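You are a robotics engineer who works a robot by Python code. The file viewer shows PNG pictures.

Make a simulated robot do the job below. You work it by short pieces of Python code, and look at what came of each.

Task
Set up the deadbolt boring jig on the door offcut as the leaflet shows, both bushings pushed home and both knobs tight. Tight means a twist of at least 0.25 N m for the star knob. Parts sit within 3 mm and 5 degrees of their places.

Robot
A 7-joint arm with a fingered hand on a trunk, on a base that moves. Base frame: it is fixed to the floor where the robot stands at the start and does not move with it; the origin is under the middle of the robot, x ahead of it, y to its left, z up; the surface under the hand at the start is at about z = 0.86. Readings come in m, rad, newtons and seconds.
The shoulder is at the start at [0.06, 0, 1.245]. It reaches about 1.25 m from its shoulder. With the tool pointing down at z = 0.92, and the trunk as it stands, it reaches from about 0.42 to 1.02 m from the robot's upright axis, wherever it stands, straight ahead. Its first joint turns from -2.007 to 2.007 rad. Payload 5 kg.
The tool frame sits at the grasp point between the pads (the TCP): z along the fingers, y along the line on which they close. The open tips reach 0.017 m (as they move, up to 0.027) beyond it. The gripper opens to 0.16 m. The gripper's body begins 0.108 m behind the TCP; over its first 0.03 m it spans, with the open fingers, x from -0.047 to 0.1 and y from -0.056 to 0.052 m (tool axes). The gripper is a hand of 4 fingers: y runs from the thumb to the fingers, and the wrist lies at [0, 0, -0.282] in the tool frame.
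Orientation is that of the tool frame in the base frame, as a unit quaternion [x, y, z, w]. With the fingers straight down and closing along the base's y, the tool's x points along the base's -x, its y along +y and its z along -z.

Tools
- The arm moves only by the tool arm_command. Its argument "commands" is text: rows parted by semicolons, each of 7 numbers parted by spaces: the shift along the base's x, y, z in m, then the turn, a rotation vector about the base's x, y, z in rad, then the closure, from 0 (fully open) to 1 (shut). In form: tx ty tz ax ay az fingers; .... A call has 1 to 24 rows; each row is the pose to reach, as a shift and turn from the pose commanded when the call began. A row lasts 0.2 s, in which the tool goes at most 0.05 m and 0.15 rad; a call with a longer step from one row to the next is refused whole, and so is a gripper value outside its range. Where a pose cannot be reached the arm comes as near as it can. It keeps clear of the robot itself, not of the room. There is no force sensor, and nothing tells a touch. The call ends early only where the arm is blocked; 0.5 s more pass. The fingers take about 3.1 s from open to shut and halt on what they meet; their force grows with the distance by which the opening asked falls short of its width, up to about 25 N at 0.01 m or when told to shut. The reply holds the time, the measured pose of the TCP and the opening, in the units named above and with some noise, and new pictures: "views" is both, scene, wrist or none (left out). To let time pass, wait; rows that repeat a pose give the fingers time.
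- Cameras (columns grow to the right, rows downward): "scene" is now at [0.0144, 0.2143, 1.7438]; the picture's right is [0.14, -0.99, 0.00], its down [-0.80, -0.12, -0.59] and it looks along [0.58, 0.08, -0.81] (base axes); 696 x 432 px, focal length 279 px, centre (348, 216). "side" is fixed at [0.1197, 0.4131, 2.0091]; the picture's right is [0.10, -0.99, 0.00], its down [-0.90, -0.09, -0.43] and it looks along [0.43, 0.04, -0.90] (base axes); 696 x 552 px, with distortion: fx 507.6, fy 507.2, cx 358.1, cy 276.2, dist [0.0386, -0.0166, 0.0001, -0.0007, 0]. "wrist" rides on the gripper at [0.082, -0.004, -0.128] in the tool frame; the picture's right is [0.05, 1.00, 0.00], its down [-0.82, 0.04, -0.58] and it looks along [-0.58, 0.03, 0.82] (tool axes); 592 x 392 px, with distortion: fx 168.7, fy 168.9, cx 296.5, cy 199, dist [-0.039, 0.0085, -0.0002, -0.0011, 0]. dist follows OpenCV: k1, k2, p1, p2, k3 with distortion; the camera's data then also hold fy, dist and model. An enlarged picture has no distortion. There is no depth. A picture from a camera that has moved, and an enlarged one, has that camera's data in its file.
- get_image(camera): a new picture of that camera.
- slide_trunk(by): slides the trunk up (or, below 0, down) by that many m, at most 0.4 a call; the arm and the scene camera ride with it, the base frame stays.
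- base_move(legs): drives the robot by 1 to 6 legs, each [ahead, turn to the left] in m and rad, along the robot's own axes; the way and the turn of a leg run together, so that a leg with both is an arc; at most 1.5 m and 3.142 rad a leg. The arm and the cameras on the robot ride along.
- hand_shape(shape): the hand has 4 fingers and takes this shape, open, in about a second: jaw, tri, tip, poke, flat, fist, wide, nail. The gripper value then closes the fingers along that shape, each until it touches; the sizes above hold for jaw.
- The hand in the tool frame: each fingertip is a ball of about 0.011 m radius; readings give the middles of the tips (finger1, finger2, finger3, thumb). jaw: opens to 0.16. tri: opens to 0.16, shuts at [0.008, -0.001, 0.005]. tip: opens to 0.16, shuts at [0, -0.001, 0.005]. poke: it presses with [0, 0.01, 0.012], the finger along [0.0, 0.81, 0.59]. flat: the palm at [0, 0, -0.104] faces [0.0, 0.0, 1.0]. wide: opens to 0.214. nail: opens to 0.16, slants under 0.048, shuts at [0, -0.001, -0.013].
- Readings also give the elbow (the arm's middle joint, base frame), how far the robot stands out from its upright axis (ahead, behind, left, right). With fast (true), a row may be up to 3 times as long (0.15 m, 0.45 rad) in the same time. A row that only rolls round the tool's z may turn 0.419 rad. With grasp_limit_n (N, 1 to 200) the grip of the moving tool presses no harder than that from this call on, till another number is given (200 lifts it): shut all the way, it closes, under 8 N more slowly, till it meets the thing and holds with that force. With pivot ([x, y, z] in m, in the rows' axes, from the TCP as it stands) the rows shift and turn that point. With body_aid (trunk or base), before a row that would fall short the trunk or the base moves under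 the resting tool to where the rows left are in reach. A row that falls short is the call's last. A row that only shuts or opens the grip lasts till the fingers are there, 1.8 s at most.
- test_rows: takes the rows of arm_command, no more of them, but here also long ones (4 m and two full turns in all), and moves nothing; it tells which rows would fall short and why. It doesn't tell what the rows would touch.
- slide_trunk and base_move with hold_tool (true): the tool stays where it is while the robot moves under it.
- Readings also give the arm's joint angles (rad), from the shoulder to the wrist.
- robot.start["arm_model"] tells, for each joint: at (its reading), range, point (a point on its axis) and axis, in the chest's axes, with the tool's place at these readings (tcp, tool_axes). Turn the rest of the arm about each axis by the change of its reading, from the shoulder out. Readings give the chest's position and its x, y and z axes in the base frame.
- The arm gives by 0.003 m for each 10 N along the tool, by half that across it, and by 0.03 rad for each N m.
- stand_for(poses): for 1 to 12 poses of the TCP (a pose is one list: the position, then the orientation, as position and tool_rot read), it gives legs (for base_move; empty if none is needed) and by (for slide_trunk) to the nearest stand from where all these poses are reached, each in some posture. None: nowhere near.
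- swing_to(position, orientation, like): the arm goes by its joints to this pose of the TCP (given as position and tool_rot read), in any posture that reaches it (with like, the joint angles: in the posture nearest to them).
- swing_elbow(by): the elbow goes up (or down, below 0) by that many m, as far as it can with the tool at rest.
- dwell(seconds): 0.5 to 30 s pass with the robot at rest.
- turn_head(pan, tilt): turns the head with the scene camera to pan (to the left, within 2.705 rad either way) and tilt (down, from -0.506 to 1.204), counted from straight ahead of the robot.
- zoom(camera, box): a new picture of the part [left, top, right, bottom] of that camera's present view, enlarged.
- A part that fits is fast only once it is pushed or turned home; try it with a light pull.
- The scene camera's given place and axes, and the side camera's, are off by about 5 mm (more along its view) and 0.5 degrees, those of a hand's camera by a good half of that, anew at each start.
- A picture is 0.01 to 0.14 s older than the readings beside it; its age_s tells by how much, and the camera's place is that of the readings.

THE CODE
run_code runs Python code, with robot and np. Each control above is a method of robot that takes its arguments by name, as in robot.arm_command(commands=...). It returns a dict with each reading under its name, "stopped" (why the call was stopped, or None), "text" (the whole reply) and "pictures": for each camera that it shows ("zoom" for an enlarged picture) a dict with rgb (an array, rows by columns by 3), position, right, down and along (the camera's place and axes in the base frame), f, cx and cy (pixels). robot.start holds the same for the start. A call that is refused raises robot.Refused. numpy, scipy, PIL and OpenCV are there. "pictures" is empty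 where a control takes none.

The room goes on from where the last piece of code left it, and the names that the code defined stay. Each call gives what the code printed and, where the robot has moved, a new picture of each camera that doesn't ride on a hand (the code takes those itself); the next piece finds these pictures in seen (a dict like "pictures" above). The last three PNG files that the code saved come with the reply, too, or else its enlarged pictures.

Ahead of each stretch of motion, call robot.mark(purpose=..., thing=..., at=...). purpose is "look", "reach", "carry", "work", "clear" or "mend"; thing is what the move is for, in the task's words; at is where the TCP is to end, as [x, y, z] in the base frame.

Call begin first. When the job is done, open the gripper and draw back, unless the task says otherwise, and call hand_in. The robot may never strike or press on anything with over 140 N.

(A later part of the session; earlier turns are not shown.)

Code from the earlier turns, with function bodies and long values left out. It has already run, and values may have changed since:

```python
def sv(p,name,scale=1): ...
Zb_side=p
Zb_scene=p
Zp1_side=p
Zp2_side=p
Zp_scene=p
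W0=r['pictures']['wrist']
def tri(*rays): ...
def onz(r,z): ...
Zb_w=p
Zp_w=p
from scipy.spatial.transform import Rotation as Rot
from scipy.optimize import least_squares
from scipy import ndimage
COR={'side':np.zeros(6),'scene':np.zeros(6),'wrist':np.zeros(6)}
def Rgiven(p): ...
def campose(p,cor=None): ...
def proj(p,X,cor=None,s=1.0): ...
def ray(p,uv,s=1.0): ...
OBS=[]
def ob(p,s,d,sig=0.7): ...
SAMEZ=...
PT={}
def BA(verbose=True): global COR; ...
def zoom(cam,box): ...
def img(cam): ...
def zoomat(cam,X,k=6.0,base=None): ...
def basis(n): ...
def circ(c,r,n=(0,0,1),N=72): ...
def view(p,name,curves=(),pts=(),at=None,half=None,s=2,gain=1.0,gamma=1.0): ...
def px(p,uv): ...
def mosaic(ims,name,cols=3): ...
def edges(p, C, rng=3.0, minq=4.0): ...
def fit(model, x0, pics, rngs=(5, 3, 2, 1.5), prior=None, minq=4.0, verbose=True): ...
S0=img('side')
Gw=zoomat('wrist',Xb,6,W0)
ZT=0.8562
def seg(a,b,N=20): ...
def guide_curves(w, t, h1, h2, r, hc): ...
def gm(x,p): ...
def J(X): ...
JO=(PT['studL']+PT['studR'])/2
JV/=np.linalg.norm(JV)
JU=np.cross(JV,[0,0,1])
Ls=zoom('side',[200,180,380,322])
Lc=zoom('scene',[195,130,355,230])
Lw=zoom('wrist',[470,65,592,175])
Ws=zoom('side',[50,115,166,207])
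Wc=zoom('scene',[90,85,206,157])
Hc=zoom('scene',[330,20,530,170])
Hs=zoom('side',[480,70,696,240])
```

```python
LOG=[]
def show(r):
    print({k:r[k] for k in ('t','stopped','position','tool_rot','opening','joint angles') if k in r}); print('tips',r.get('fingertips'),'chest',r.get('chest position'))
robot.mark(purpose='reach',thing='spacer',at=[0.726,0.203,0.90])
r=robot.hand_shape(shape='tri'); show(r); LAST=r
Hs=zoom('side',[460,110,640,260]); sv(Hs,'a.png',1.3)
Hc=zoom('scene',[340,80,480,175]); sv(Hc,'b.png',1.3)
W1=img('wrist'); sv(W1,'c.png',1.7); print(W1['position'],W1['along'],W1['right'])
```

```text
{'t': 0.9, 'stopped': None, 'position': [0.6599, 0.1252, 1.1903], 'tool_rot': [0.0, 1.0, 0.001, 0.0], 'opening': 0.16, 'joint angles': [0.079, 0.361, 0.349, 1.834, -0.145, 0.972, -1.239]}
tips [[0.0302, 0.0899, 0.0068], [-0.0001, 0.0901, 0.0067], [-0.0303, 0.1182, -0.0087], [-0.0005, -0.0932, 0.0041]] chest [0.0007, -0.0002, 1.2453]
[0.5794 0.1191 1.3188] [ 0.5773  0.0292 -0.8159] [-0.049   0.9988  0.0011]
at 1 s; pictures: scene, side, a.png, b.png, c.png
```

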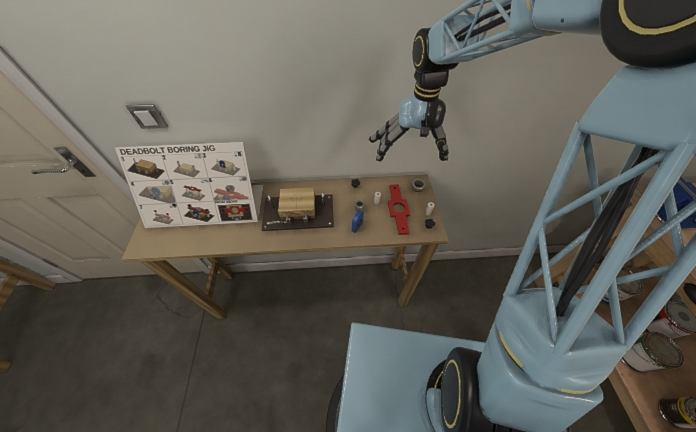

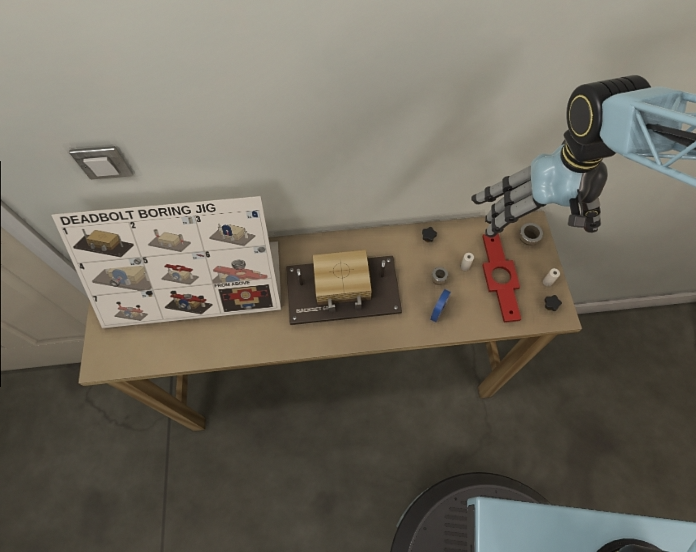

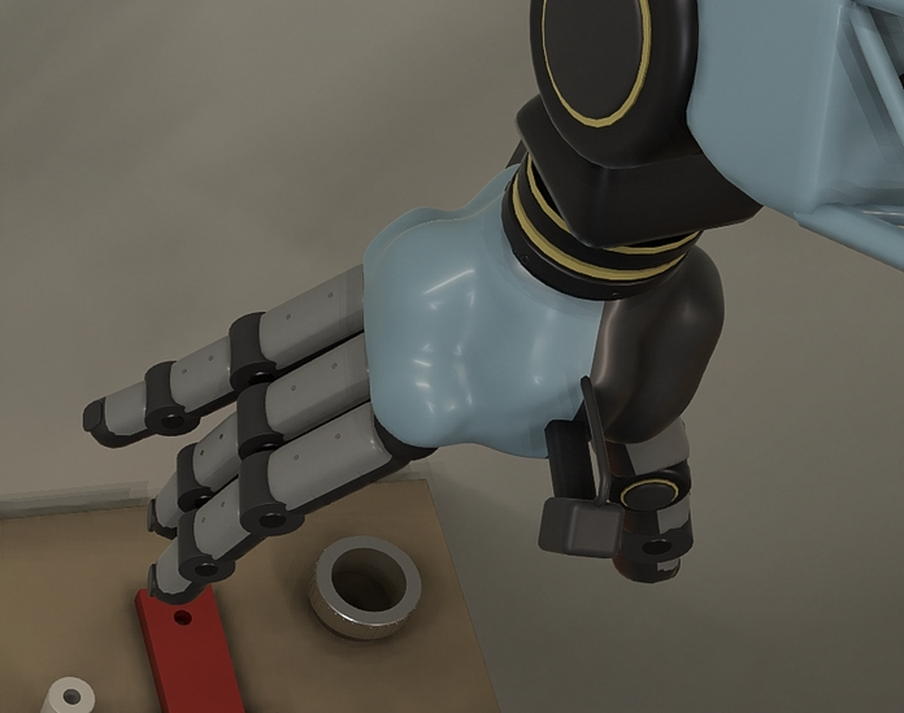

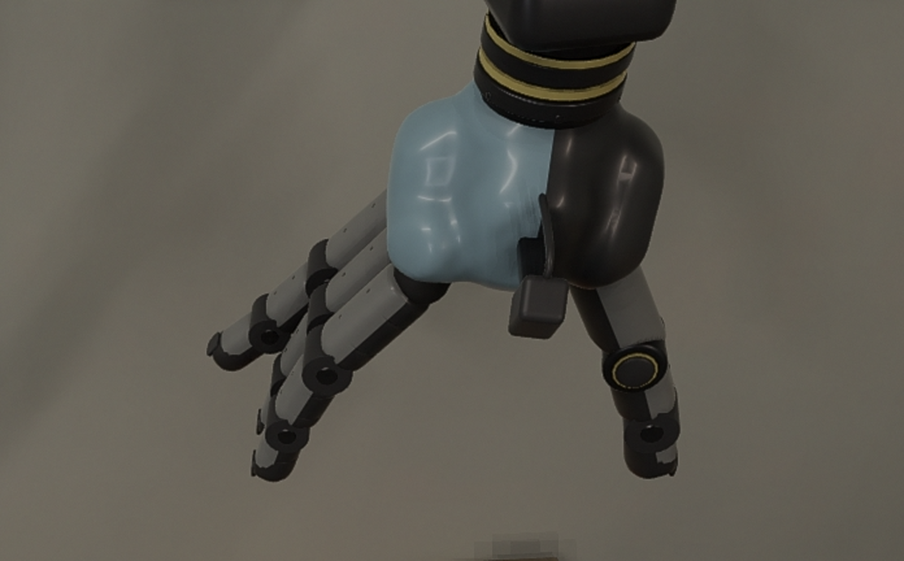

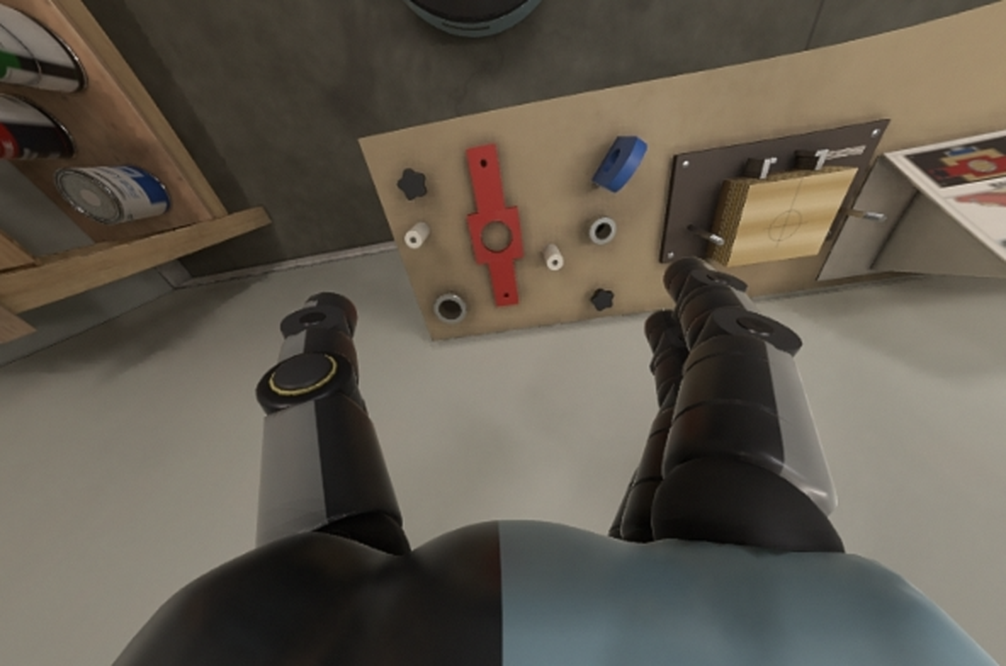

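```python
EZ=np.array([0,0,1.0]); JAZ=np.arctan2(JU[1],JU[0])
def JW(u,v,z): return JO+u*JU+v*JV+z*EZ
def Rdown(yaw_deg): return Rot.from_euler('z',np.radians(yaw_deg))*Rot.from_quat([0,1,0,0])
def pose(r=None):
    r=r or LAST; return np.array(r['position'],float),Rot.from_quat(r['tool_rot'])
GRIP=0.0
def clo(w): return float(np.clip(1-w/0.16,0,1))
def path_rows(wps,p0,R0,vmax=0.04,wmax=0.13,nmin=2,blend=0.03,n=None):
    # wps: list of (pos,Rot); smooth path from (p0,R0), eased; returns list of (dpos,rotvec,s)
    P=[p0]+[np.array(w[0],float) for w in wps]; Rs=[R0]+[w[1] for w in wps]
    D=[];Q=[]
    L=[max(np.linalg.norm(P[i+1]-P[i])/vmax,(Rs[i+1]*Rs[i].inv()).magnitude()/wmax,1e-6) for i in range(len(P)-1)]
    T=np.r_[0,np.cumsum(L)]; ts=np.linspace(0,T[-1],600); X=[];V=[]
    for t in ts:
        i=min(np.searchsorted(T,t,side='right')-1,len(L)-1); a=(t-T[i])/L[i]
        X.append(P[i]+a*(P[i+1]-P[i])-p0); V.append((Rot.from_rotvec(a*(Rs[i+1]*Rs[i].inv()).as_rotvec())*Rs[i]*R0.inv()).as_rotvec())
    Y=np.c_[X,V]
    if len(P)>2 and blend>0:
        k=int(min(250,blend/vmax/T[-1]*600))
        if k>1:
            Yp=np.r_[2*Y[0]-Y[k:0:-1],Y,2*Y[-1]-Y[-2:-k-2:-1]]; Y=ndimage.uniform_filter1d(Yp,2*k+1,axis=0)[k:-k]
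    N=n or max(nmin,int(np.ceil(T[-1]+min(2.0,T[-1]))))
    ra=min(2.0,N/2); tt=np.arange(1,N+1,dtype=float); vv=1/(N-ra)
    s=np.where(tt<ra,vv*tt**2/(2*ra),np.where(tt>N-ra,1-vv*(N-tt)**2/(2*ra),vv*(tt-ra/2)))
    return [np.array([np.interp(si*599,np.arange(600),Y[:,j]) for j in range(6)]) for si in s]
def fmt(rows,gs): return '; '.join(' '.join('%.5f'%v for v in r)+' %.4f'%g for r,g in zip(rows,gs))
def send(rows,g=None,quiet=False,**kw):
    global LAST,GRIP
    gs=[GRIP]*len(rows) if g is None else ([g]*len(rows) if np.isscalar(g) else list(g))
    r=robot.arm_command(commands=fmt(rows,gs),views='none',**kw); LAST=r; GRIP=gs[-1]; LOG.append(r)
    if not quiet or r['stopped']: show(r)
    if r['stopped']: print(r['text'])
    return r
def move(wps,g=None,test=False,vmax=0.04,wmax=0.13,blend=0.03,n=None,nmin=2,**kw):
    p0,R0=pose(); rows=path_rows(wps,p0,R0,vmax,wmax,nmin,blend,n)
    if test:
        print(len(rows),robot.test_rows(commands=fmt(rows,[GRIP]*len(rows)))['text']); return
    assert len(rows)<=24,len(rows)
    r=send(rows,g,**kw); p,R=pose(); print('err mm',(p-wps[-1][0])*1000,'mrad',(R*wps[-1][1].inv()).as_rotvec()*1000); return r
def mount(p,r=None):
    t,R=pose(r); return R.inv().apply(np.array(p['position'])-t),(R.inv()*Rot.from_matrix(Rgiven(p))).as_rotvec()
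print(mount(W1))
SP1=np.array([0.726,0.2027,0.9104]); SP2=np.array([0.7031,-0.0018,0.9104])
wp=[(SP1+[0,0,0.062],Rdown(30))]
move(wp,test=True)
move(wp,g=clo(0.052),vmax=0.028)
W2=img('wrist'); print(mount(W2)); sv(W2,'a.png',2)
```

```text
(array([ 0.0805, -0.0058, -0.1285]), array([-0.4905, -0.4683,  1.469 ]))
9 every row is in reach
fingertips at the last pose, as now bent (base frame): [[0.654, 0.265, 0.967], [0.68, 0.28, 0.967], [0.692, 0.319, 0.983], [0.772, 0.121, 0.97]]
{'t': 3.6, 'stopped': None, 'position': [0.7253, 0.2009, 0.9746], 'tool_rot': [-0.259, 0.966, -0.001, 0.001], 'opening': 0.052, 'joint angles': [-0.024, 0.773, 0.374, 1.714, -0.394, 0.726, -1.496]}
tips [[0.0297, 0.0364, 0.0062], [-0.0005, 0.0357, 0.0061], [-0.0297, 0.1252, -0.0149], [0.0001, -0.0393, 0.0042]] chest [0.0006, -0.0002, 1.2453]
err mm [-0.7 -1.8  2.2] mrad [-1.414  -2.4492  0.3111]
(array([ 0.0824, -0.0046, -0.1285]), array([-0.4919, -0.4657,  1.4685]))
at 4 s; pictures: scene, side, a.png
```

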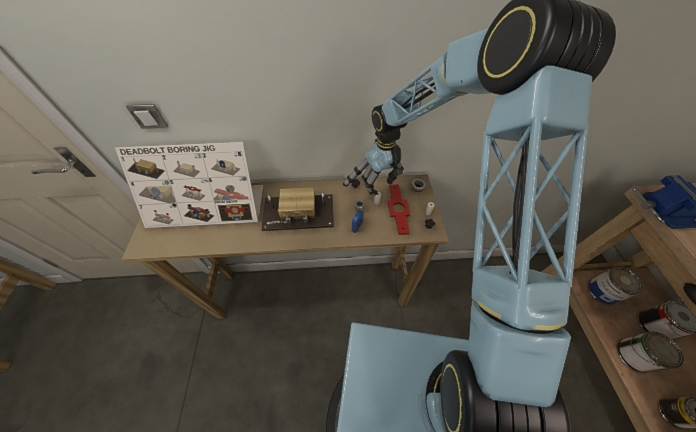

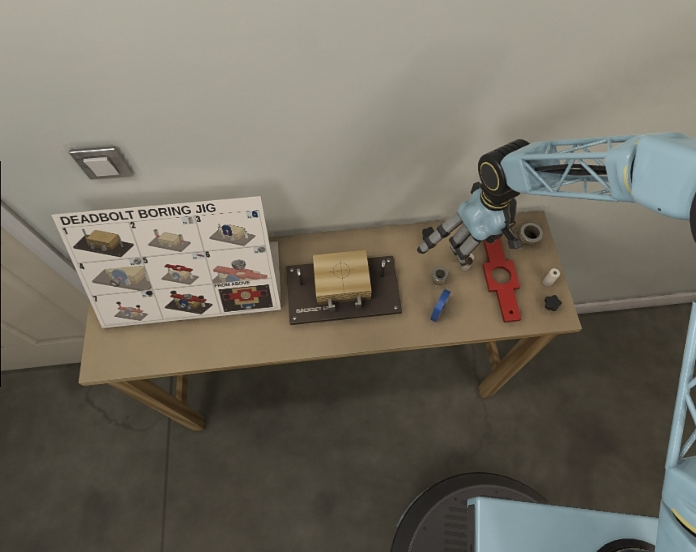

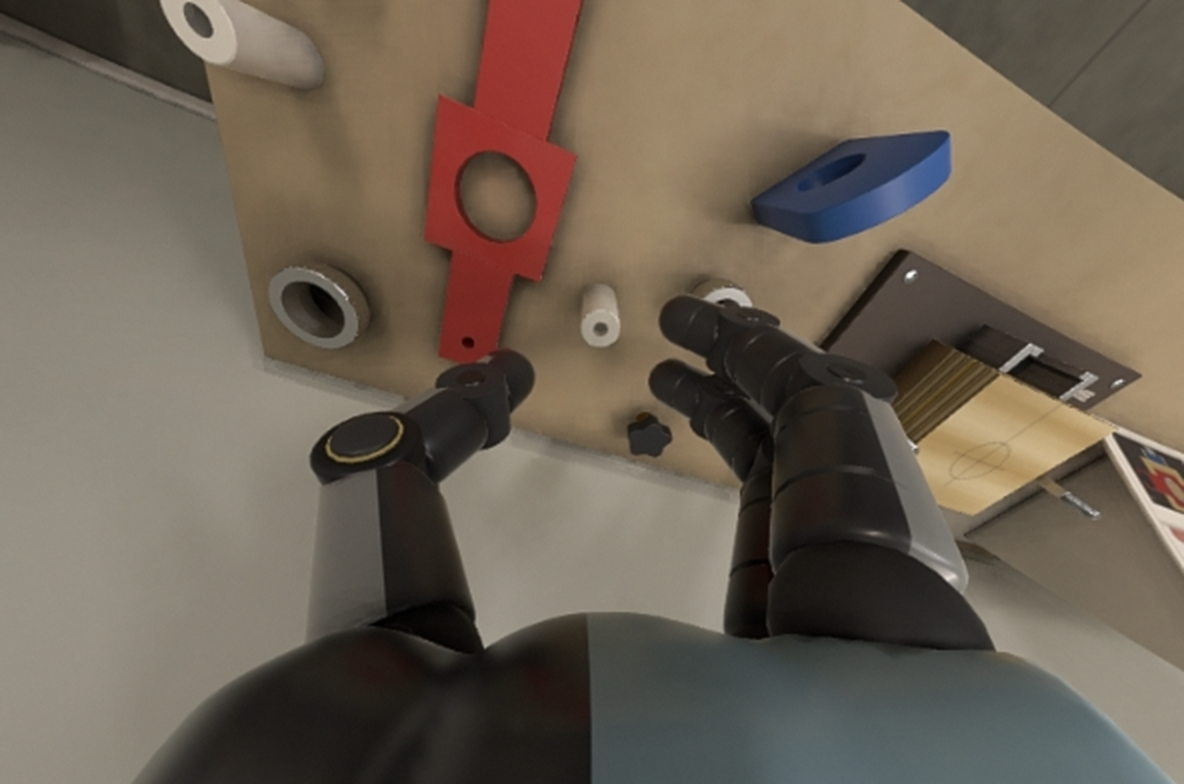

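```python
def ridge(p,C,rng=3.0,minq=4.0):
    uv=proj(p,C); t=np.gradient(uv,axis=0); t/=np.linalg.norm(t,axis=1)[:,None]+1e-12; n=np.c_[-t[:,1],t[:,0]]
    if '_l' not in p: 
        g=p['rgb'].astype(float).mean(2); p['_l']=ndimage.gaussian_filter(g,4)-ndimage.gaussian_filter(g,0.7)
    s=np.arange(-rng,rng+.01,0.25); Q=uv[:,None,:]+s[None,:,None]*n[:,None,:]
    G=ndimage.map_coordinates(p['_l'],[Q[...,1],Q[...,0]],order=1,mode='nearest'); k=G.argmax(1); q=G.max(1)
    H,W=p['rgb'].shape[:2]
    ok=(q>minq)&(k>0)&(k<len(s)-1)&(uv[:,0]>2)&(uv[:,0]<W-3)&(uv[:,1]>2)&(uv[:,1]<H-3)
    w=np.clip(G-0.6*q[:,None],0,None)+1e-9; off=(w*s).sum(1)/w.sum(1)
    return uv+off[:,None]*n,n,ok
def corner(X,d1,d2,L=0.022): return [seg(X+0.002*d1,X+L*d1,25),seg(X+0.002*d2,X+L*d2,25)]
def feat(n,X):
    if n in('sp1','sp2'): return [circ(X,0.012),circ(X,0.0045,N=36)]
    if n=='bushS': return [circ(X,0.012)]
    if n=='bushL': return [circ(X,0.020)]
    if n in('hole1','hole2'): return [circ(X,0.0047,N=36)]
    if n=='holeC': return [circ(X,0.0243)]
    if n=='cross': return [circ(X,0.0195),seg(X-0.028*JU,X+0.028*JU,30),seg(X-0.028*JV,X+0.028*JV,30)]
    if n.startswith('blk'): return corner(X,JU*(1 if n[3]=='F' else -1),JV*(1 if n[4]=='R' else -1))
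    if n.startswith('tab'): return corner(X,JU*(1 if n[3]=='F' else -1),JV,0.04)
def locate(p,n,rngs=(8,5,3,1.5),X=None):
    X=PT[n].copy() if X is None else X; H,W=p['rgb'].shape[:2]; uv=proj(p,X); o,R=campose(p)
    if not(3<uv[0]<W-3 and 3<uv[1]<H-3) or (X-o)@R[:,2]<0.02: return None
    ef=ridge if n=='cross' else edges
    for rg in rngs:
        Cs=feat(n,X); E=[ef(p,C,rg,3.0) for C in Cs]
        if sum(e[2].sum() for e in E)<12: return None
        f=lambda d:np.concatenate([((proj(p,C+[d[0],d[1],0])-q)*nn).sum(1)[ok] for C,(q,nn,ok) in zip(Cs,E)]+[d/0.02])
        s=least_squares(f,[0,0],x_scale=0.001,loss='cauchy',f_scale=0.6); X=X+[s.x[0],s.x[1],0]
    fr=(abs(s.fun[:-2])<0.8).sum()/sum(len(C) for C in Cs)
    return proj(p,X),fr,X
def autoob(p,names,minfr=0.7,rngs=(8,5,3,1.5),sig=0.3):
    global OBS
    for n in names:
        r=locate(p,n,rngs)
        if r is None: continue
        print(' ',p['cam'],n,'fr %.2f'%r[1],'d mm',np.round((r[2]-PT[n])[:2]*1000,2), '' if r[1]>=minfr else 'REJ')
        if r[1]>=minfr:
            OBS=[o for o in OBS if not(o[0]==n and o[1] is p)]; OBS.append((n,p,r[0],sig))
PT['holeC']=(PT['hole1']+PT['hole2'])/2; PT['bushS']=np.array([0.682,0.2689,0.8923]); PT['bushL']=np.array([0.8279,0.0394,0.8847])
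SAMEZ[3].append('holeC')
AUTO=['sp1','sp2','bushS','bushL','hole1','hole2','holeC','cross','blkFL','blkFR','blkBL','blkBR','tabFR']
for p in (Zb_side,Zp1_side,Zp2_side,Zb_scene,Zp_scene,Zb_w,Zp_w): autoob(p,AUTO,rngs=(4,3,2,1.5))
Z2={}
for n in ['sp1','sp2','bushL','holeC','cross','scrFR']:
    Z2[n]=zoomat('wrist',PT[n],5,W2)
    autoob(Z2[n],[m for m in AUTO if m!='bushS'],rngs=(14,8,5,3,1.5))
mosaic([view(Z2[n],None,pts=[PT[m] for m in PT],s=0.9) for n in Z2],'a.png',3)
```

```text
side cross fr 0.80 d mm [-0.24 -0.08] 
  side blkFL fr 1.00 d mm [-0.16  0.31] 
  side blkFR fr 1.00 d mm [0.07 0.18] 
  side blkBL fr 1.00 d mm [-0.03  0.2 ] 
  side blkBR fr 1.00 d mm [0.06 0.08] 
  side sp1 fr 1.00 d mm [-0.4  -0.02] 
  side bushS fr 1.00 d mm [0.03 0.02] 
  side hole1 fr 1.00 d mm [-0.13  0.13] 
  side hole2 fr 1.00 d mm [-0.28  0.04] 
  side holeC fr 0.99 d mm [-0.26  0.1 ] 
  side sp1 fr 1.00 d mm [-0.36  0.01] 
  side sp2 fr 1.00 d mm [-0.5  0.2] 
  side bushL fr 1.00 d mm [-0.06  0.1 ] 
  side hole1 fr 1.00 d mm [-0.13  0.15] 
  side hole2 fr 1.00 d mm [-0.25  0.05] 
  side holeC fr 1.00 d mm [-0.24  0.12] 
  side tabFR fr 0.76 d mm [-0.15 -0.28] 
  scene cross fr 0.97 d mm [0.28 0.3 ] 
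  scene blkFL fr 1.00 d mm [0.07 0.5 ] 
  scene blkFR fr 1.00 d mm [0.24 0.59] 
  scene blkBL fr 1.00 d mm [0.51 0.47] 
  scene blkBR fr 1.00 d mm [0.52 0.38] 
  scene sp1 fr 1.00 d mm [0.18 0.07] 
  scene sp2 fr 1.00 d mm [-0.02 -0.07] 
  scene bushS fr 1.00 d mm [0.57 0.19] 
  scene bushL fr 1.00 d mm [ 0.81 -0.31] 
  scene hole1 fr 1.00 d mm [ 0.68 -0.06] 
  scene hole2 fr 1.00 d mm [ 0.09 -0.03] 
  scene holeC fr 1.00 d mm [ 0.23 -0.05] 
  scene tabFR fr 1.00 d mm [ 0.11 -0.36] 
  wrist cross fr 0.98 d mm [-0.28  0.21] 
  wrist blkFL fr 1.00 d mm [-0.08 -0.03] 
  wrist blkFR fr 1.00 d mm [0.16 0.36] 
  wrist blkBL fr 1.00 d mm [0.06 0.25] 
  wrist blkBR fr 1.00 d mm [0.19 0.11] 
  wrist sp1 fr 1.00 d mm [-0.13  0.03] 
  wrist sp2 fr 1.00 d mm [-0.08 -0.02] 
  wrist bushS fr 1.00 d mm [0.22 0.08] 
  wrist bushL fr 1.00 d mm [ 0.78 -0.31] 
  wrist hole1 fr 1.00 d mm [ 0.47 -0.08] 
  wrist hole2 fr 1.00 d mm [ 0.02 -0.12] 
  wrist holeC fr 1.00 d mm [ 0.1  -0.09] 
  wrist tabFR fr 1.00 d mm [-0.21 -0.68] 
  wrist sp1 fr 0.85 d mm [-2.51  2.41] 
  wrist sp2 fr 0.48 d mm [-2.14  0.7 ] REJ
  wrist bushL fr 0.74 d mm [-0.84  1.02] 
  wrist holeC fr 0.47 d mm [-2.37  1.15] REJ
  wrist cross fr 0.50 d mm [-4.24  6.1 ] REJ
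  wrist blkBL fr 1.00 d mm [-3.62  6.88]
at 4 s; pictures: a.png
```

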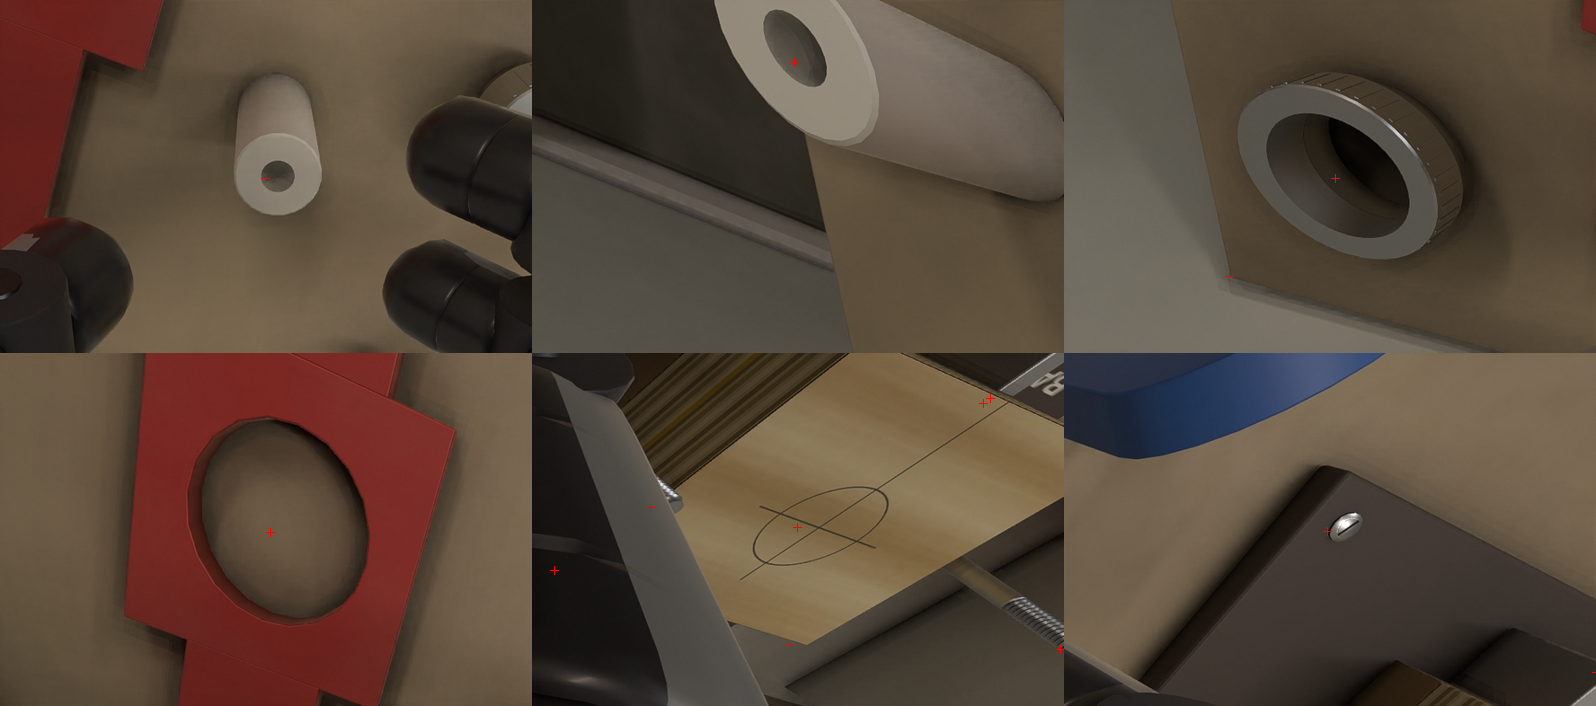

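```python
OBS=[o for o in OBS if not any(o[1] is q for q in Z2.values())]
ob(Z2['sp1'],0.9,{'sp1':(277,176)},1.0); ob(Z2['sp2'],0.9,{'sp2':(795-532,49)},2.0); ob(Z2['bushL'],0.9,{'bushL':(1339-1064,174),'tabBR':(1232-1064,277)},2.0)
ob(Z2['cross'],0.9,{'cross':(818-532,527-353),'blkBL':(807-532,644-353),'mid':(1008-532,403-353)},1.0); ob(Z2['scrFR'],0.9,{'scrFR':(1346-1064,527-353)},1.5)
BA(False); print(COR)
for n in Z2: autoob(Z2[n],[m for m in AUTO if m!='bushS'],rngs=(5,3,1.5),sig=0.5)
BA()
```

```text
{'side': array([0.003 , 0.0032, 0.0032, 0.0026, 0.002 , 0.0001]), 'scene': array([-0.0007, -0.0055, -0.0034, -0.0095,  0.0024, -0.0001]), 'wrist': array([-0.0033, -0.0025, -0.0052,  0.0046,  0.0023, -0.0003])}
  wrist sp1 fr 0.69 d mm [0.28 0.17] REJ
  wrist sp2 fr 0.34 d mm [0.41 0.14] REJ
  wrist bushL fr 0.67 d mm [0.58 0.68] REJ
  wrist holeC fr 0.63 d mm [0.6  0.11] REJ
  wrist cross fr 0.99 d mm [-0.49 -0.1 ] 
  wrist blkBL fr 1.00 d mm [-0.5  -0.53] 
{'side': array([0.0031, 0.0033, 0.0031, 0.0027, 0.0024, 0.    ]), 'scene': array([-0.0004, -0.0054, -0.0037, -0.0095,  0.0027, -0.0001]), 'wrist': array([-0.0038, -0.0027, -0.0056,  0.0042,  0.0023, -0.0003])}
blkBL [0.6799 0.5731 0.9302] [1.0488 0.8559 3.1426] [[0.0, -0.1], [0.0, 0.2], [0.0, -0.3], [-0.2, 0.7]]
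blkBR [0.7068 0.4478 0.9302] [0.7599 0.8109 3.1418] [[-0.0, -0.1], [0.1, 0.0], [0.1, -0.1]]
blkFL [0.5741 0.5507 0.9301] [0.9674 0.7845 3.1332] [[0.2, -0.1], [0.0, -0.1], [0.3, -0.0]]
blkFR [0.6011 0.425  0.9302] [0.6923 0.6999 3.1368] [[-0.1, 0.0], [0.1, -0.1], [-0.0, -0.1]]
bushL [0.8202 0.0361 0.893 ] [1.0676 0.9778 3.3431] [[-0.0, -0.0], [0.0, 0.1], [0.0, -0.1], [-1.3, 2.4]]
bushS [0.6754 0.2637 0.9007] [0.596  0.7039 3.1972] [[0.0, -0.0], [0.0, 0.1], [0.1, 0.0]]
cross [0.6453 0.4999 0.9303] [0.863  0.7724 3.1366] [[-0.1, 0.1], [-0.0, 0.3], [-0.1, -0.2], [-0.5, 0.5]]
hole1 [0.7957 0.1313 0.878 ] [0.7276 0.8962 3.2075] [[-0.0, -0.0], [0.0, -0.0], [0.0, 0.0], [0.1, -0.1]]
hole2 [0.6014 0.0902 0.878 ] [0.7309 0.5738 3.2048] [[0.0, 0.0], [0.1, 0.1], [-0.1, 0.0], [0.0, 0.1]]
holeC [0.6985 0.1108 0.878 ] [0.7169 0.7056 3.2066] [[0.0, 0.0], [0.0, 0.1], [-0.0, -0.1], [0.0, 0.1]]
mid [0.5876 0.4876 0.9302] [0.8368 0.7643 3.1342] [[0.1, -0.1], [-0.4, -0.9], [-0.2, -0.5], [0.0, -0.5]]
pLbo [0.5785 0.5242 0.9105] [0.9304 0.8008 3.1348] [[0.1, 0.0], [0.2, 0.1]]
pLfo [0.5572 0.5198 0.9104] [0.9148 0.8009 3.1345] [[0.3, -0.2], [0.4, -0.1]]
pLli [0.5648 0.5072 0.9105] [0.8893 0.7873 3.1346] [[-0.2, -0.1], [-0.3, -0.2]]
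pRbo [0.5939 0.4502 0.9105] [0.7853 0.7532 3.1352] [[-0.4, -0.3], [-0.7, -0.7]]
pRfo [0.573  0.4459 0.9105] [0.7683 0.7388 3.1349] [[0.2, 0.3], [0.3, 0.5]]
pRli [0.575  0.4605 0.9105] [0.7936 0.7484 3.1349] [[-0.1, 0.1], [-0.2, -0.0]]
scrBR [0.7117 0.3903 0.8783] [0.6948 0.8047 3.1417] [[-0.1, 0.3], [0.1, -0.3], [0.0, -0.3], [-0.2, 0.4]]
scrFL [0.5356 0.6002 0.8783] [1.0995 0.8791 3.1392] [[0.1, 0.2], [-0.1, -0.0], [-0.1, 0.2]]
scrFR [0.5864 0.3634 0.8783] [0.6047 0.6729 3.1392] [[0.1, 0.7], [-0.3, -0.3], [-0.2, 0.6], [0.2, -0.0], [0.6, 0.4]]
sp1 [0.7193 0.198  0.918 ] [0.6474 0.7637 3.1867] [[-0.1, -0.2], [-0.0, -0.1], [0.1, 0.1], [-0.2, 0.2], [1.2, -1.6]]
sp2 [ 0.6965 -0.0047  0.918 ] [0.9313 0.7088 3.1873] [[-0.0, -0.1], [0.0, 0.1], [-0.0, 0.4], [2.1, -4.8]]
studL [0.6243 0.5968 0.9559] [1.1142 0.8761 3.1506] [[0.1, 0.4], [-0.4, -0.3], [-0.3, 0.1]]
studR [0.6662 0.4029 0.9558] [0.6996 0.7745 3.1525] [[0.5, 0.4], [-0.8, -0.8], [-0.1, -0.1]]
tabBR [ 0.9058 -0.007   0.866 ] [1.2279 1.2343 3.2519] [[-0.3, -0.5], [0.3, -0.0], [-1.0, -2.0]]
tabFR [ 0.5811 -0.0773  0.866 ] [1.0909 0.5859 3.2493] [[-0.1, 0.2], [0.1, -0.1], [-0.0, 0.1]]
at 4 s; pictures: none, as the robot has not moved
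```

```python
def locate(p,n,rngs=(8,5,3,1.5),X=None):
    X=PT[n].copy() if X is None else X.copy(); H,W=p['rgb'].shape[:2]; uv=proj(p,X); o,R=campose(p)
    if not(3<uv[0]<W-3 and 3<uv[1]<H-3) or (X-o)@R[:,2]<0.02: return None
    ef=ridge if n=='cross' else edges
    ppm=p['f']/((X-o)@R[:,2])/1000; tol=max(0.8,0.25*ppm)
    base=[C-X for C in feat(n,X)]; k=np.zeros(len(base))
    for rg in rngs:
        rg=max(rg,1.5*tol)
        E=[ef(p,X+C*(1+kk),rg,3.0) for C,kk in zip(base,k)]
        if sum(e[2].sum() for e in E)<12: return None
        f=lambda d:np.concatenate([((proj(p,X+C*(1+kk)+[d[0],d[1],0])-q)*nn).sum(1)[ok] for C,kk,(q,nn,ok) in zip(base,d[2:],E)]+[d[:2]/0.02,d[2:]/0.02])
        s=least_squares(f,np.r_[0,0,k],x_scale=0.001,loss='cauchy',f_scale=0.75*tol); X=X+[s.x[0],s.x[1],0]; k=s.x[2:]
    fr=(abs(s.fun[:-2-len(k)])<tol).sum()/sum(len(C) for C in base)
    return proj(p,X),fr,X,k
for n in Z2:
    for m in AUTO:
        r=locate(Z2[n],m,(8,5,3,2))
        if r and m!='bushS': print(m,r[1:])
    autoob(Z2[n],[m for m in AUTO if m!='bushS'],rngs=(8,5,3,2),sig=0.5,minfr=0.6)
STOP={}
for p in (Zb_w,Zp_w,W0,W1,Gw,Lw): p['stop']=0
for p in list(Z2.values())+[W2]: p['stop']=1
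DIST=[]
def campose(p,cor=None):
    cor=cor or COR; c=cor[p['cam']]; R=Rgiven(p)
    o=np.array(p['position'],float)+R@c[:3]; R=R@Rot.from_rotvec(c[3:]).as_matrix()
    d=cor.get(p.get('stop'))
    if d is not None: o=o+d[:3]; R=Rot.from_rotvec(d[3:]).as_matrix()@R
    return o,R
def BA(verbose=True,sp=0.0001,sr=0.0002,dist=False):
    global COR
    names=sorted({o[0] for o in OBS})
    for n in names:
        if n not in PT: PT[n]=tri(*[ray(o[1],o[2]) for o in OBS if o[0]==n])[0]
    cams=['side','scene','wrist']+sorted({o[1]['stop'] for o in OBS if 'stop' in o[1]}); K=6*len(cams)
    sg={'side':[.004,.004,.008]+[.006]*3,'scene':[.004,.004,.008]+[.006]*3,'wrist':[.002,.002,.004]+[.004]*3}
    grp={}
    for o in OBS: grp.setdefault(id(o[1]),[]).append(o)
    grp=[(g[0][1],[names.index(o[0]) for o in g],np.array([o[2] for o in g]),np.array([o[3] for o in g])[:,None]) for g in grp.values()]
    def f(x):
        cor={c:x[6*i:6*i+6] for i,c in enumerate(cams)}; A=x[K:].reshape(-1,3); P=dict(zip(names,A))
        res=[cor[c]/np.array(sg.get(c,[sp]*3+[sr]*3)) for c in cams]
        for p,ix,uv,sig in grp: res.append(((proj(p,A[ix],cor)-uv)/sig).ravel())
        for g in SAMEZ:
            z=np.array([P[n][2] for n in g]); res.append((z-z.mean())/0.0001)
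        if dist:
            for a,b,d,s_ in DIST: res.append([(np.linalg.norm(P[a]-P[b])-d)/s_])
        return np.concatenate(res)
    x0=np.concatenate([COR.get(c,np.zeros(6)) for c in cams]+[PT[n] for n in names])
    s=least_squares(f,x0,x_scale=0.001,loss='soft_l1',f_scale=2)
    COR={c:s.x[6*i:6*i+6] for i,c in enumerate(cams)}
    PT.update(zip(names,s.x[K:].reshape(-1,3)))
    C=np.linalg.inv(s.jac.T@s.jac); sd=np.sqrt(np.diag(C))
    print('cost',round(s.cost,1),'studs',np.linalg.norm(PT['studL']-PT['studR']),'holes',np.linalg.norm(PT['hole1']-PT['hole2']),'tab z',PT['tabFR'][2],'sp1',PT['sp1'])
    for i,c in enumerate(cams):
        if verbose or c=='wrist' or not isinstance(c,str): print('  ',c,np.round(COR[c]*1000,2),np.round(sd[6*i:6*i+6]*1000,1))
    if verbose:
        for i,n in enumerate(names): print(n,PT[n],np.round(sd[K+3*i:K+3+3*i]*1000,1),[np.round(proj(p,PT[n])-uv,1).tolist() for m,p,uv,_ in OBS if m==n])
DIST=[('hole1','hole2',0.2,0.0001),('studL','studR',0.2,0.0002)]
BA(False); BA(False,0.001,0.002); BA(False,0.001,0.002,True); BA(False,dist=True)
```

```text
sp1 (np.float64(0.9545454545454546), array([0.7196, 0.1981, 0.918 ]), array([-0.014 ,  0.0001]))
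  wrist sp1 fr 0.95 d mm [0.28 0.09] 
sp2 (np.float64(0.6), array([ 0.6971, -0.0044,  0.918 ]), array([-0.0099, -0.0368]))
  wrist sp2 fr 0.60 d mm [0.58 0.22] 
bushL (np.float64(1.0), array([0.8208, 0.0366, 0.893 ]), array([-0.0099]))
  wrist bushL fr 1.00 d mm [0.63 0.54] 
holeC (np.float64(0.8767123287671232), array([0.6993, 0.1108, 0.878 ]), array([-0.0066]))
  wrist holeC fr 0.88 d mm [0.8  0.04] 
cross (np.float64(0.9924812030075187), array([0.6451, 0.4998, 0.9303]), array([ 0.0055,  0.    , -0.    ]))
blkBL (np.float64(1.0), array([0.6796, 0.5727, 0.9302]), array([0., 0.]))
  wrist cross fr 0.99 d mm [-0.17 -0.12] 
  wrist blkBL fr 1.00 d mm [-0.23 -0.39] 
cost 30.0 studs 0.19844616358066627 holes 0.1988228232079488 tab z 0.8659066752992033 sp1 [0.7195 0.1989 0.9179]
   wrist [-3.08 -2.5  -5.43  4.05  2.35  0.08] [0.7 1.7 2.7 1.2 1.7 2.4]
   0 [-0.02  0.01 -0.   -0.01  0.01  0.53] [0.1 0.1 0.1 0.2 0.2 0.4]
   1 [ 0.02 -0.01  0.    0.01  0.   -0.51] [0.1 0.1 0.1 0.2 0.2 0.3]
cost 17.4 studs 0.19902791939168393 holes 0.19930160847652179 tab z 0.8625179322163363 sp1 [0.7217 0.202  0.9153]
   wrist [-1.05 -1.14 -1.84  3.99  2.22 -0.03] [1.7 1.7 3.1 1.9 2.1 2.6]
   0 [-0.53  0.26  0.06  0.72  0.9   1.52] [0.9 0.9 0.9 1.5 1.6 1.5]
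   1 [ 0.48 -0.34 -0.12 -0.3  -0.14 -1.15] [0.9 0.9 0.9 1.5 1.6 1.5]
cost 17.8 studs 0.1999407850510657 holes 0.2000067478911615 tab z 0.8604431211782517 sp1 [0.7226 0.2021 0.9134]
   wrist [-1.38 -1.21 -0.98  4.09  2.36  0.04] [1.6 1.7 2.9 1.9 2.1 2.6]
   0 [-0.58  0.27  0.4   0.78  0.91  1.54] [0.9 0.9 0.8 1.5 1.6 1.5]
   1 [ 0.59 -0.38 -0.53 -0.32 -0.14 -1.17] [0.9 0.9 0.8 1.5 1.6 1.5]
cost 39.3 studs 0.19979803237823887 holes 0.19989652496014318 tab z 0.8635019328619855 sp1 [0.7206 0.1988 0.9161]
   wrist [-3.95 -2.43 -4.39  4.3   3.03  1.6 ] [0.7 1.7 2.6 1.2 1.8 2.4]
   0 [-0.02  0.01  0.15  0.1  -0.04  0.63] [0.1 0.1 0.1 0.2 0.2 0.4]
   1 [ 0.02 -0.01 -0.15 -0.1  -0.   -0.63] [0.1 0.1 0.1 0.2 0.2 0.4]
at 4 s; pictures: none, as the robot has not moved
```

```python
BA(False,0.001,0.002,True)
t,R=pose(); tips=np.array(LAST['fingertips'])
Zt=zoom('wrist',[215,125,375,230]); Zt['stop']=1
def sil(p,c,r,dirv=None,half=180,N=60):
    o,_=campose(p); d=c-o; D=np.linalg.norm(d); n=d/D; cc=o+d*(1-r*r/D/D); rr=r*np.sqrt(1-r*r/D/D)
    a=np.array(dirv if dirv is not None else [1,0,0],float); a=a-n*(a@n); a/=np.linalg.norm(a); b=np.cross(n,a)
    th=np.radians(np.linspace(-half,half,N)); return cc+rr*(np.outer(np.cos(th),a)+np.outer(np.sin(th),b))
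view(Zt,'a.png',[sil(Zt,t+R.apply(tips[i]),0.011) for i in (0,1,3)],s=2.4,gamma=0.6)
```

```text
cost 17.8 studs 0.19994078505257104 holes 0.200006747891737 tab z 0.8604431203701359 sp1 [0.7226 0.2021 0.9134]
   wrist [-1.38 -1.21 -0.98  4.09  2.36  0.04] [1.6 1.7 2.9 1.9 2.1 2.6]
   0 [-0.58  0.27  0.4   0.78  0.91  1.54] [0.9 0.9 0.8 1.5 1.6 1.5]
   1 [ 0.59 -0.38 -0.53 -0.32 -0.14 -1.17] [0.9 0.9 0.8 1.5 1.6 1.5]
at 4 s; pictures: a.png
```

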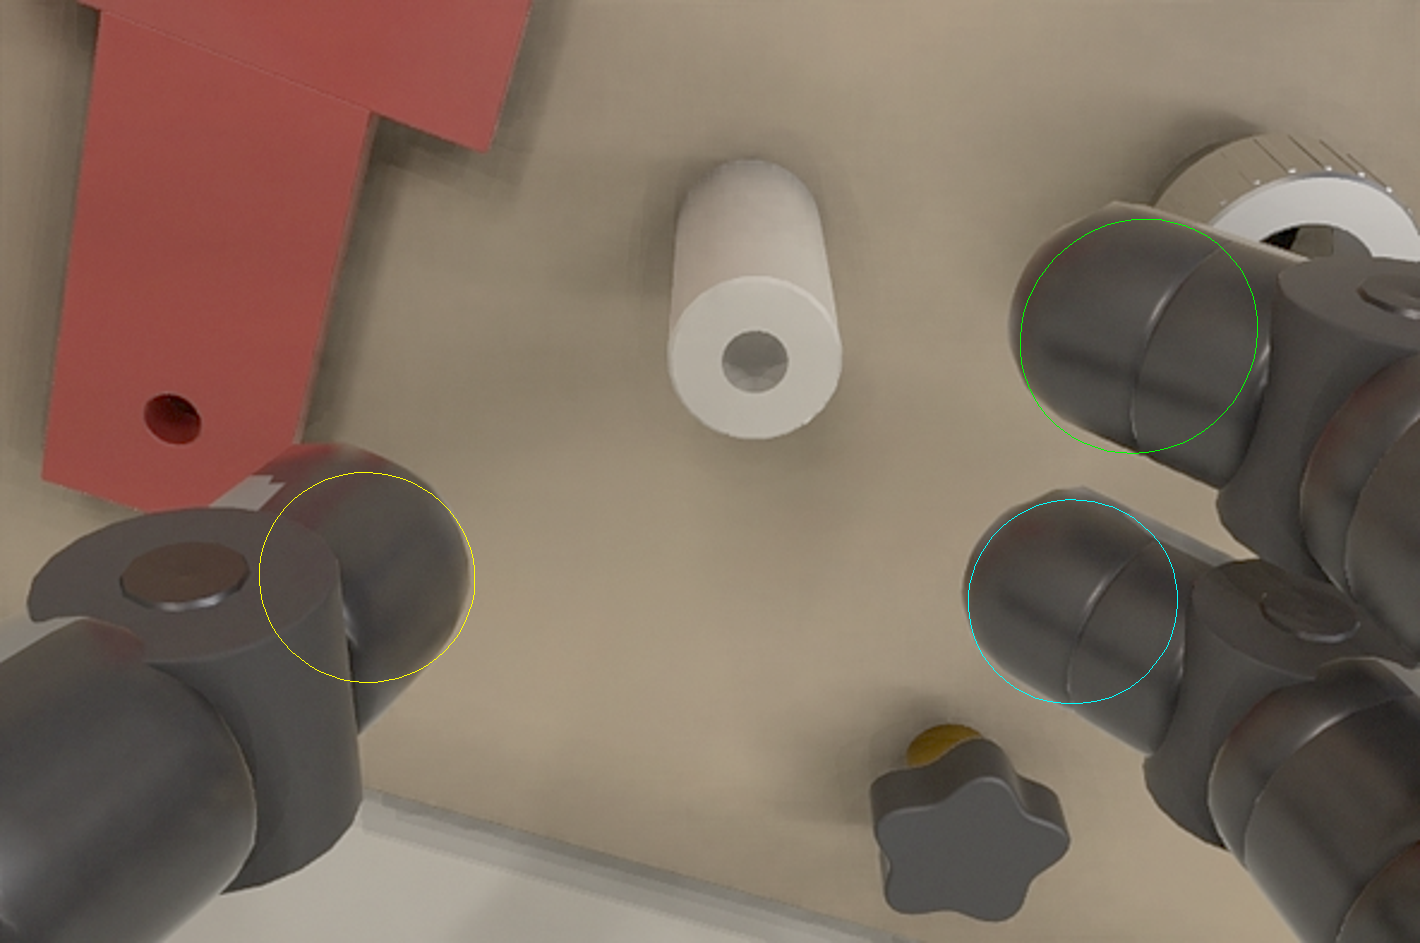

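```python
o,Rc=campose(Zt); t,R=pose()
CT=Rc.T@(t+R.apply([0.0008,-0.0006,0])-o)   # TCP in the true camera frame
MR=Rot.from_rotvec([-0.4912,-0.4670,1.4688])
def toolpose(p):
    o,Rc=campose(p); Rt=Rot.from_matrix(Rc)*(MR*Rot.from_rotvec(COR['wrist'][3:])).inv()
    return o+Rc@CT,Rt
def intool(p,X):
    t,R=toolpose(p); return R.inv().apply(np.array(X)-t)
print(toolpose(Zt)[0],t,intool(Zt,PT['sp1']))
def vmove(p,wps,g=None,vmax=0.04,wmax=0.13,blend=0.03,n=None,nmin=2,extra=None,test=False,**kw):
    # move relative to the tool pose as seen by the wrist camera picture p
    p0,R0=toolpose(p); rows=path_rows(wps,p0,R0,vmax,wmax,nmin,blend,n)
    gs=[GRIP]*len(rows) if g is None else ([g]*len(rows) if np.isscalar(g) else [g[min(len(g)-1,int(i*len(g)/len(rows)))] for i in range(len(rows))])
    for e in (extra or []): rows.append(rows[-1]); gs.append(e)
    if test: print(len(rows),robot.test_rows(commands=fmt(rows,gs))['text']); return
    assert len(rows)<=24,len(rows)
    return send(rows,gs,**kw)
Rg=Rdown(30); tg=PT['sp1']-Rg.apply([0,-0.001,-0.004])
print(tg)
r=vmove(Zt,[(tg,Rg)],g=clo(0.042),vmax=0.02)
NS=2
def wpic():
    global NS
    p=img('wrist'); p['stop']=NS; NS+=1; return p
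def wz(W,X,k=5):
    p=zoomat('wrist',X,k,W); p['stop']=W['stop']; return p
W3=wpic(); z=wz(W3,PT['sp1'],4); q=locate(z,'sp1',(14,8,5,3)); print(q[1:],intool(z,q[2]))
view(z,'a.png',feat('sp1',q[2]),s=2,gamma=0.7)
```

```text
[0.7249 0.2    0.9746] [0.7253 0.2009 0.9746] [0.001  0.0031 0.0612]
[0.7221 0.2029 0.9094]
{'t': 5.3, 'stopped': None, 'position': [0.7212, 0.2075, 0.9237], 'tool_rot': [-0.258, 0.966, 0.008, -0.015], 'opening': 0.0427, 'joint angles': [-0.038, 0.866, 0.365, 1.681, -0.403, 0.707, -1.487]}
tips [[0.0294, 0.0261, 0.0013], [0.0002, 0.0314, 0.006], [-0.0295, 0.1236, -0.0153], [-0.0005, -0.0331, 0.0048]] chest [-0.0022, -0.0005, 1.2451]
Traceback (most recent call last):
  File "code20", line 28, in <module>
    W3=wpic(); z=wz(W3,PT['sp1'],4); q=locate(z,'sp1',(14,8,5,3)); print(q[1:],intool(z,q[2]))
                                                                         ~^^^^
TypeError: 'NoneType' object is not subscriptable
at 5 s; pictures: scene, side, 052_zoom.png
```

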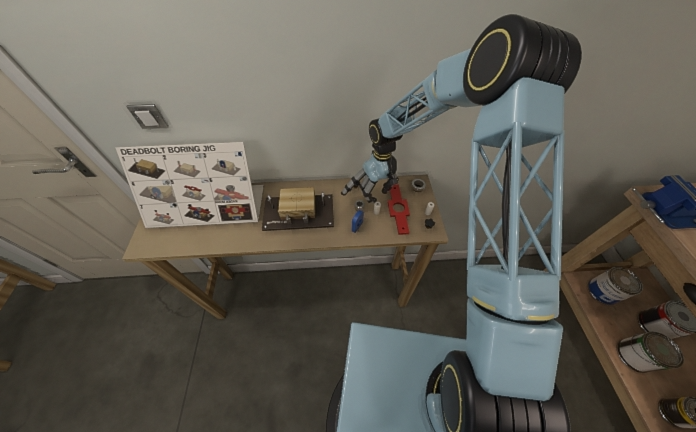

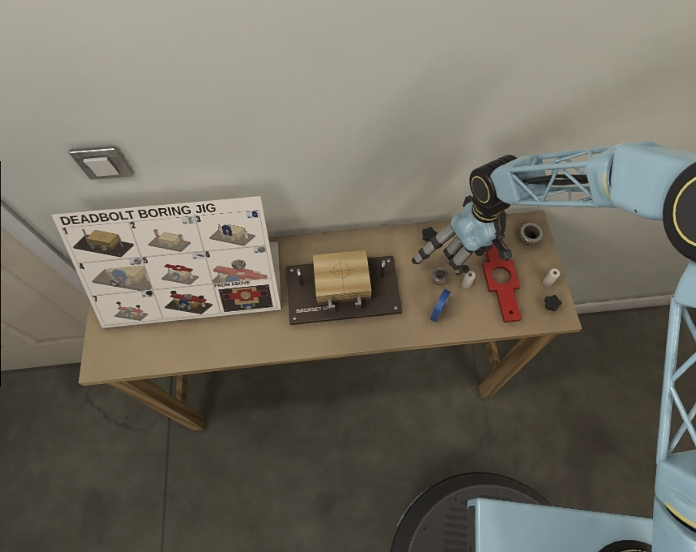

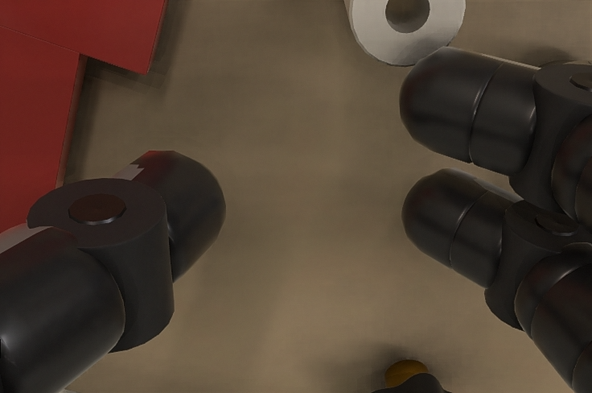

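```python
print(LAST['text'])
sv(W3,'a.png',2)
zs=zoom('side',[410,205,526,305]); sv(zs,'b.png',1.5)
zc=zoom('scene',[330,150,430,230]); sv(zc,'c.png',1.5)
p0,R0=toolpose(Zt); print(np.array(path_rows([(tg,Rg)],p0,R0,0.02)))
```

```text
t: 5.3
position: [0.7212, 0.2075, 0.9237]
tool_rot: [-0.258, 0.966, 0.008, -0.015]
opening: 0.0427
shape: tri
fingertips: [[0.0294, 0.0261, 0.0013], [0.0002, 0.0314, 0.006], [-0.0295, 0.1236, -0.0153], [-0.0005, -0.0331, 0.0048]]
joint angles: [-0.038, 0.866, 0.365, 1.681, -0.403, 0.707, -1.487]
elbow: [0.4654, 0.0304, 1.539]
joints allow a turn about the tool's z of: [5.585, -1.92]
trunk travel left (down, up): [-0.6, 0.39]
robot x, y, heading: [0.0006, 0.0003, 0.001]
stands out: [0.801, 0.31, 0.35, 0.35]
chest position: [-0.0022, -0.0005, 1.2451]
chest axes: [[1.0, 0.0003, 0.0017], [-0.0003, 1.0, 0.0002], [-0.0017, -0.0002, 1.0]]
head pan, tilt: [0.145, 0.946]
[[-0.0002  0.0002 -0.0041  0.0001  0.0001  0.    ]
 [-0.0007  0.0007 -0.0163  0.0002  0.0004  0.    ]
 [-0.0014  0.0015 -0.0326  0.0005  0.0009  0.0001]
 [-0.0021  0.0022 -0.0489  0.0007  0.0013  0.0001]
 [-0.0026  0.0028 -0.0611  0.0009  0.0016  0.0001]
 [-0.0028  0.003  -0.0652  0.001   0.0018  0.0001]]
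at 5 s; pictures: a.png, b.png, c.png
```

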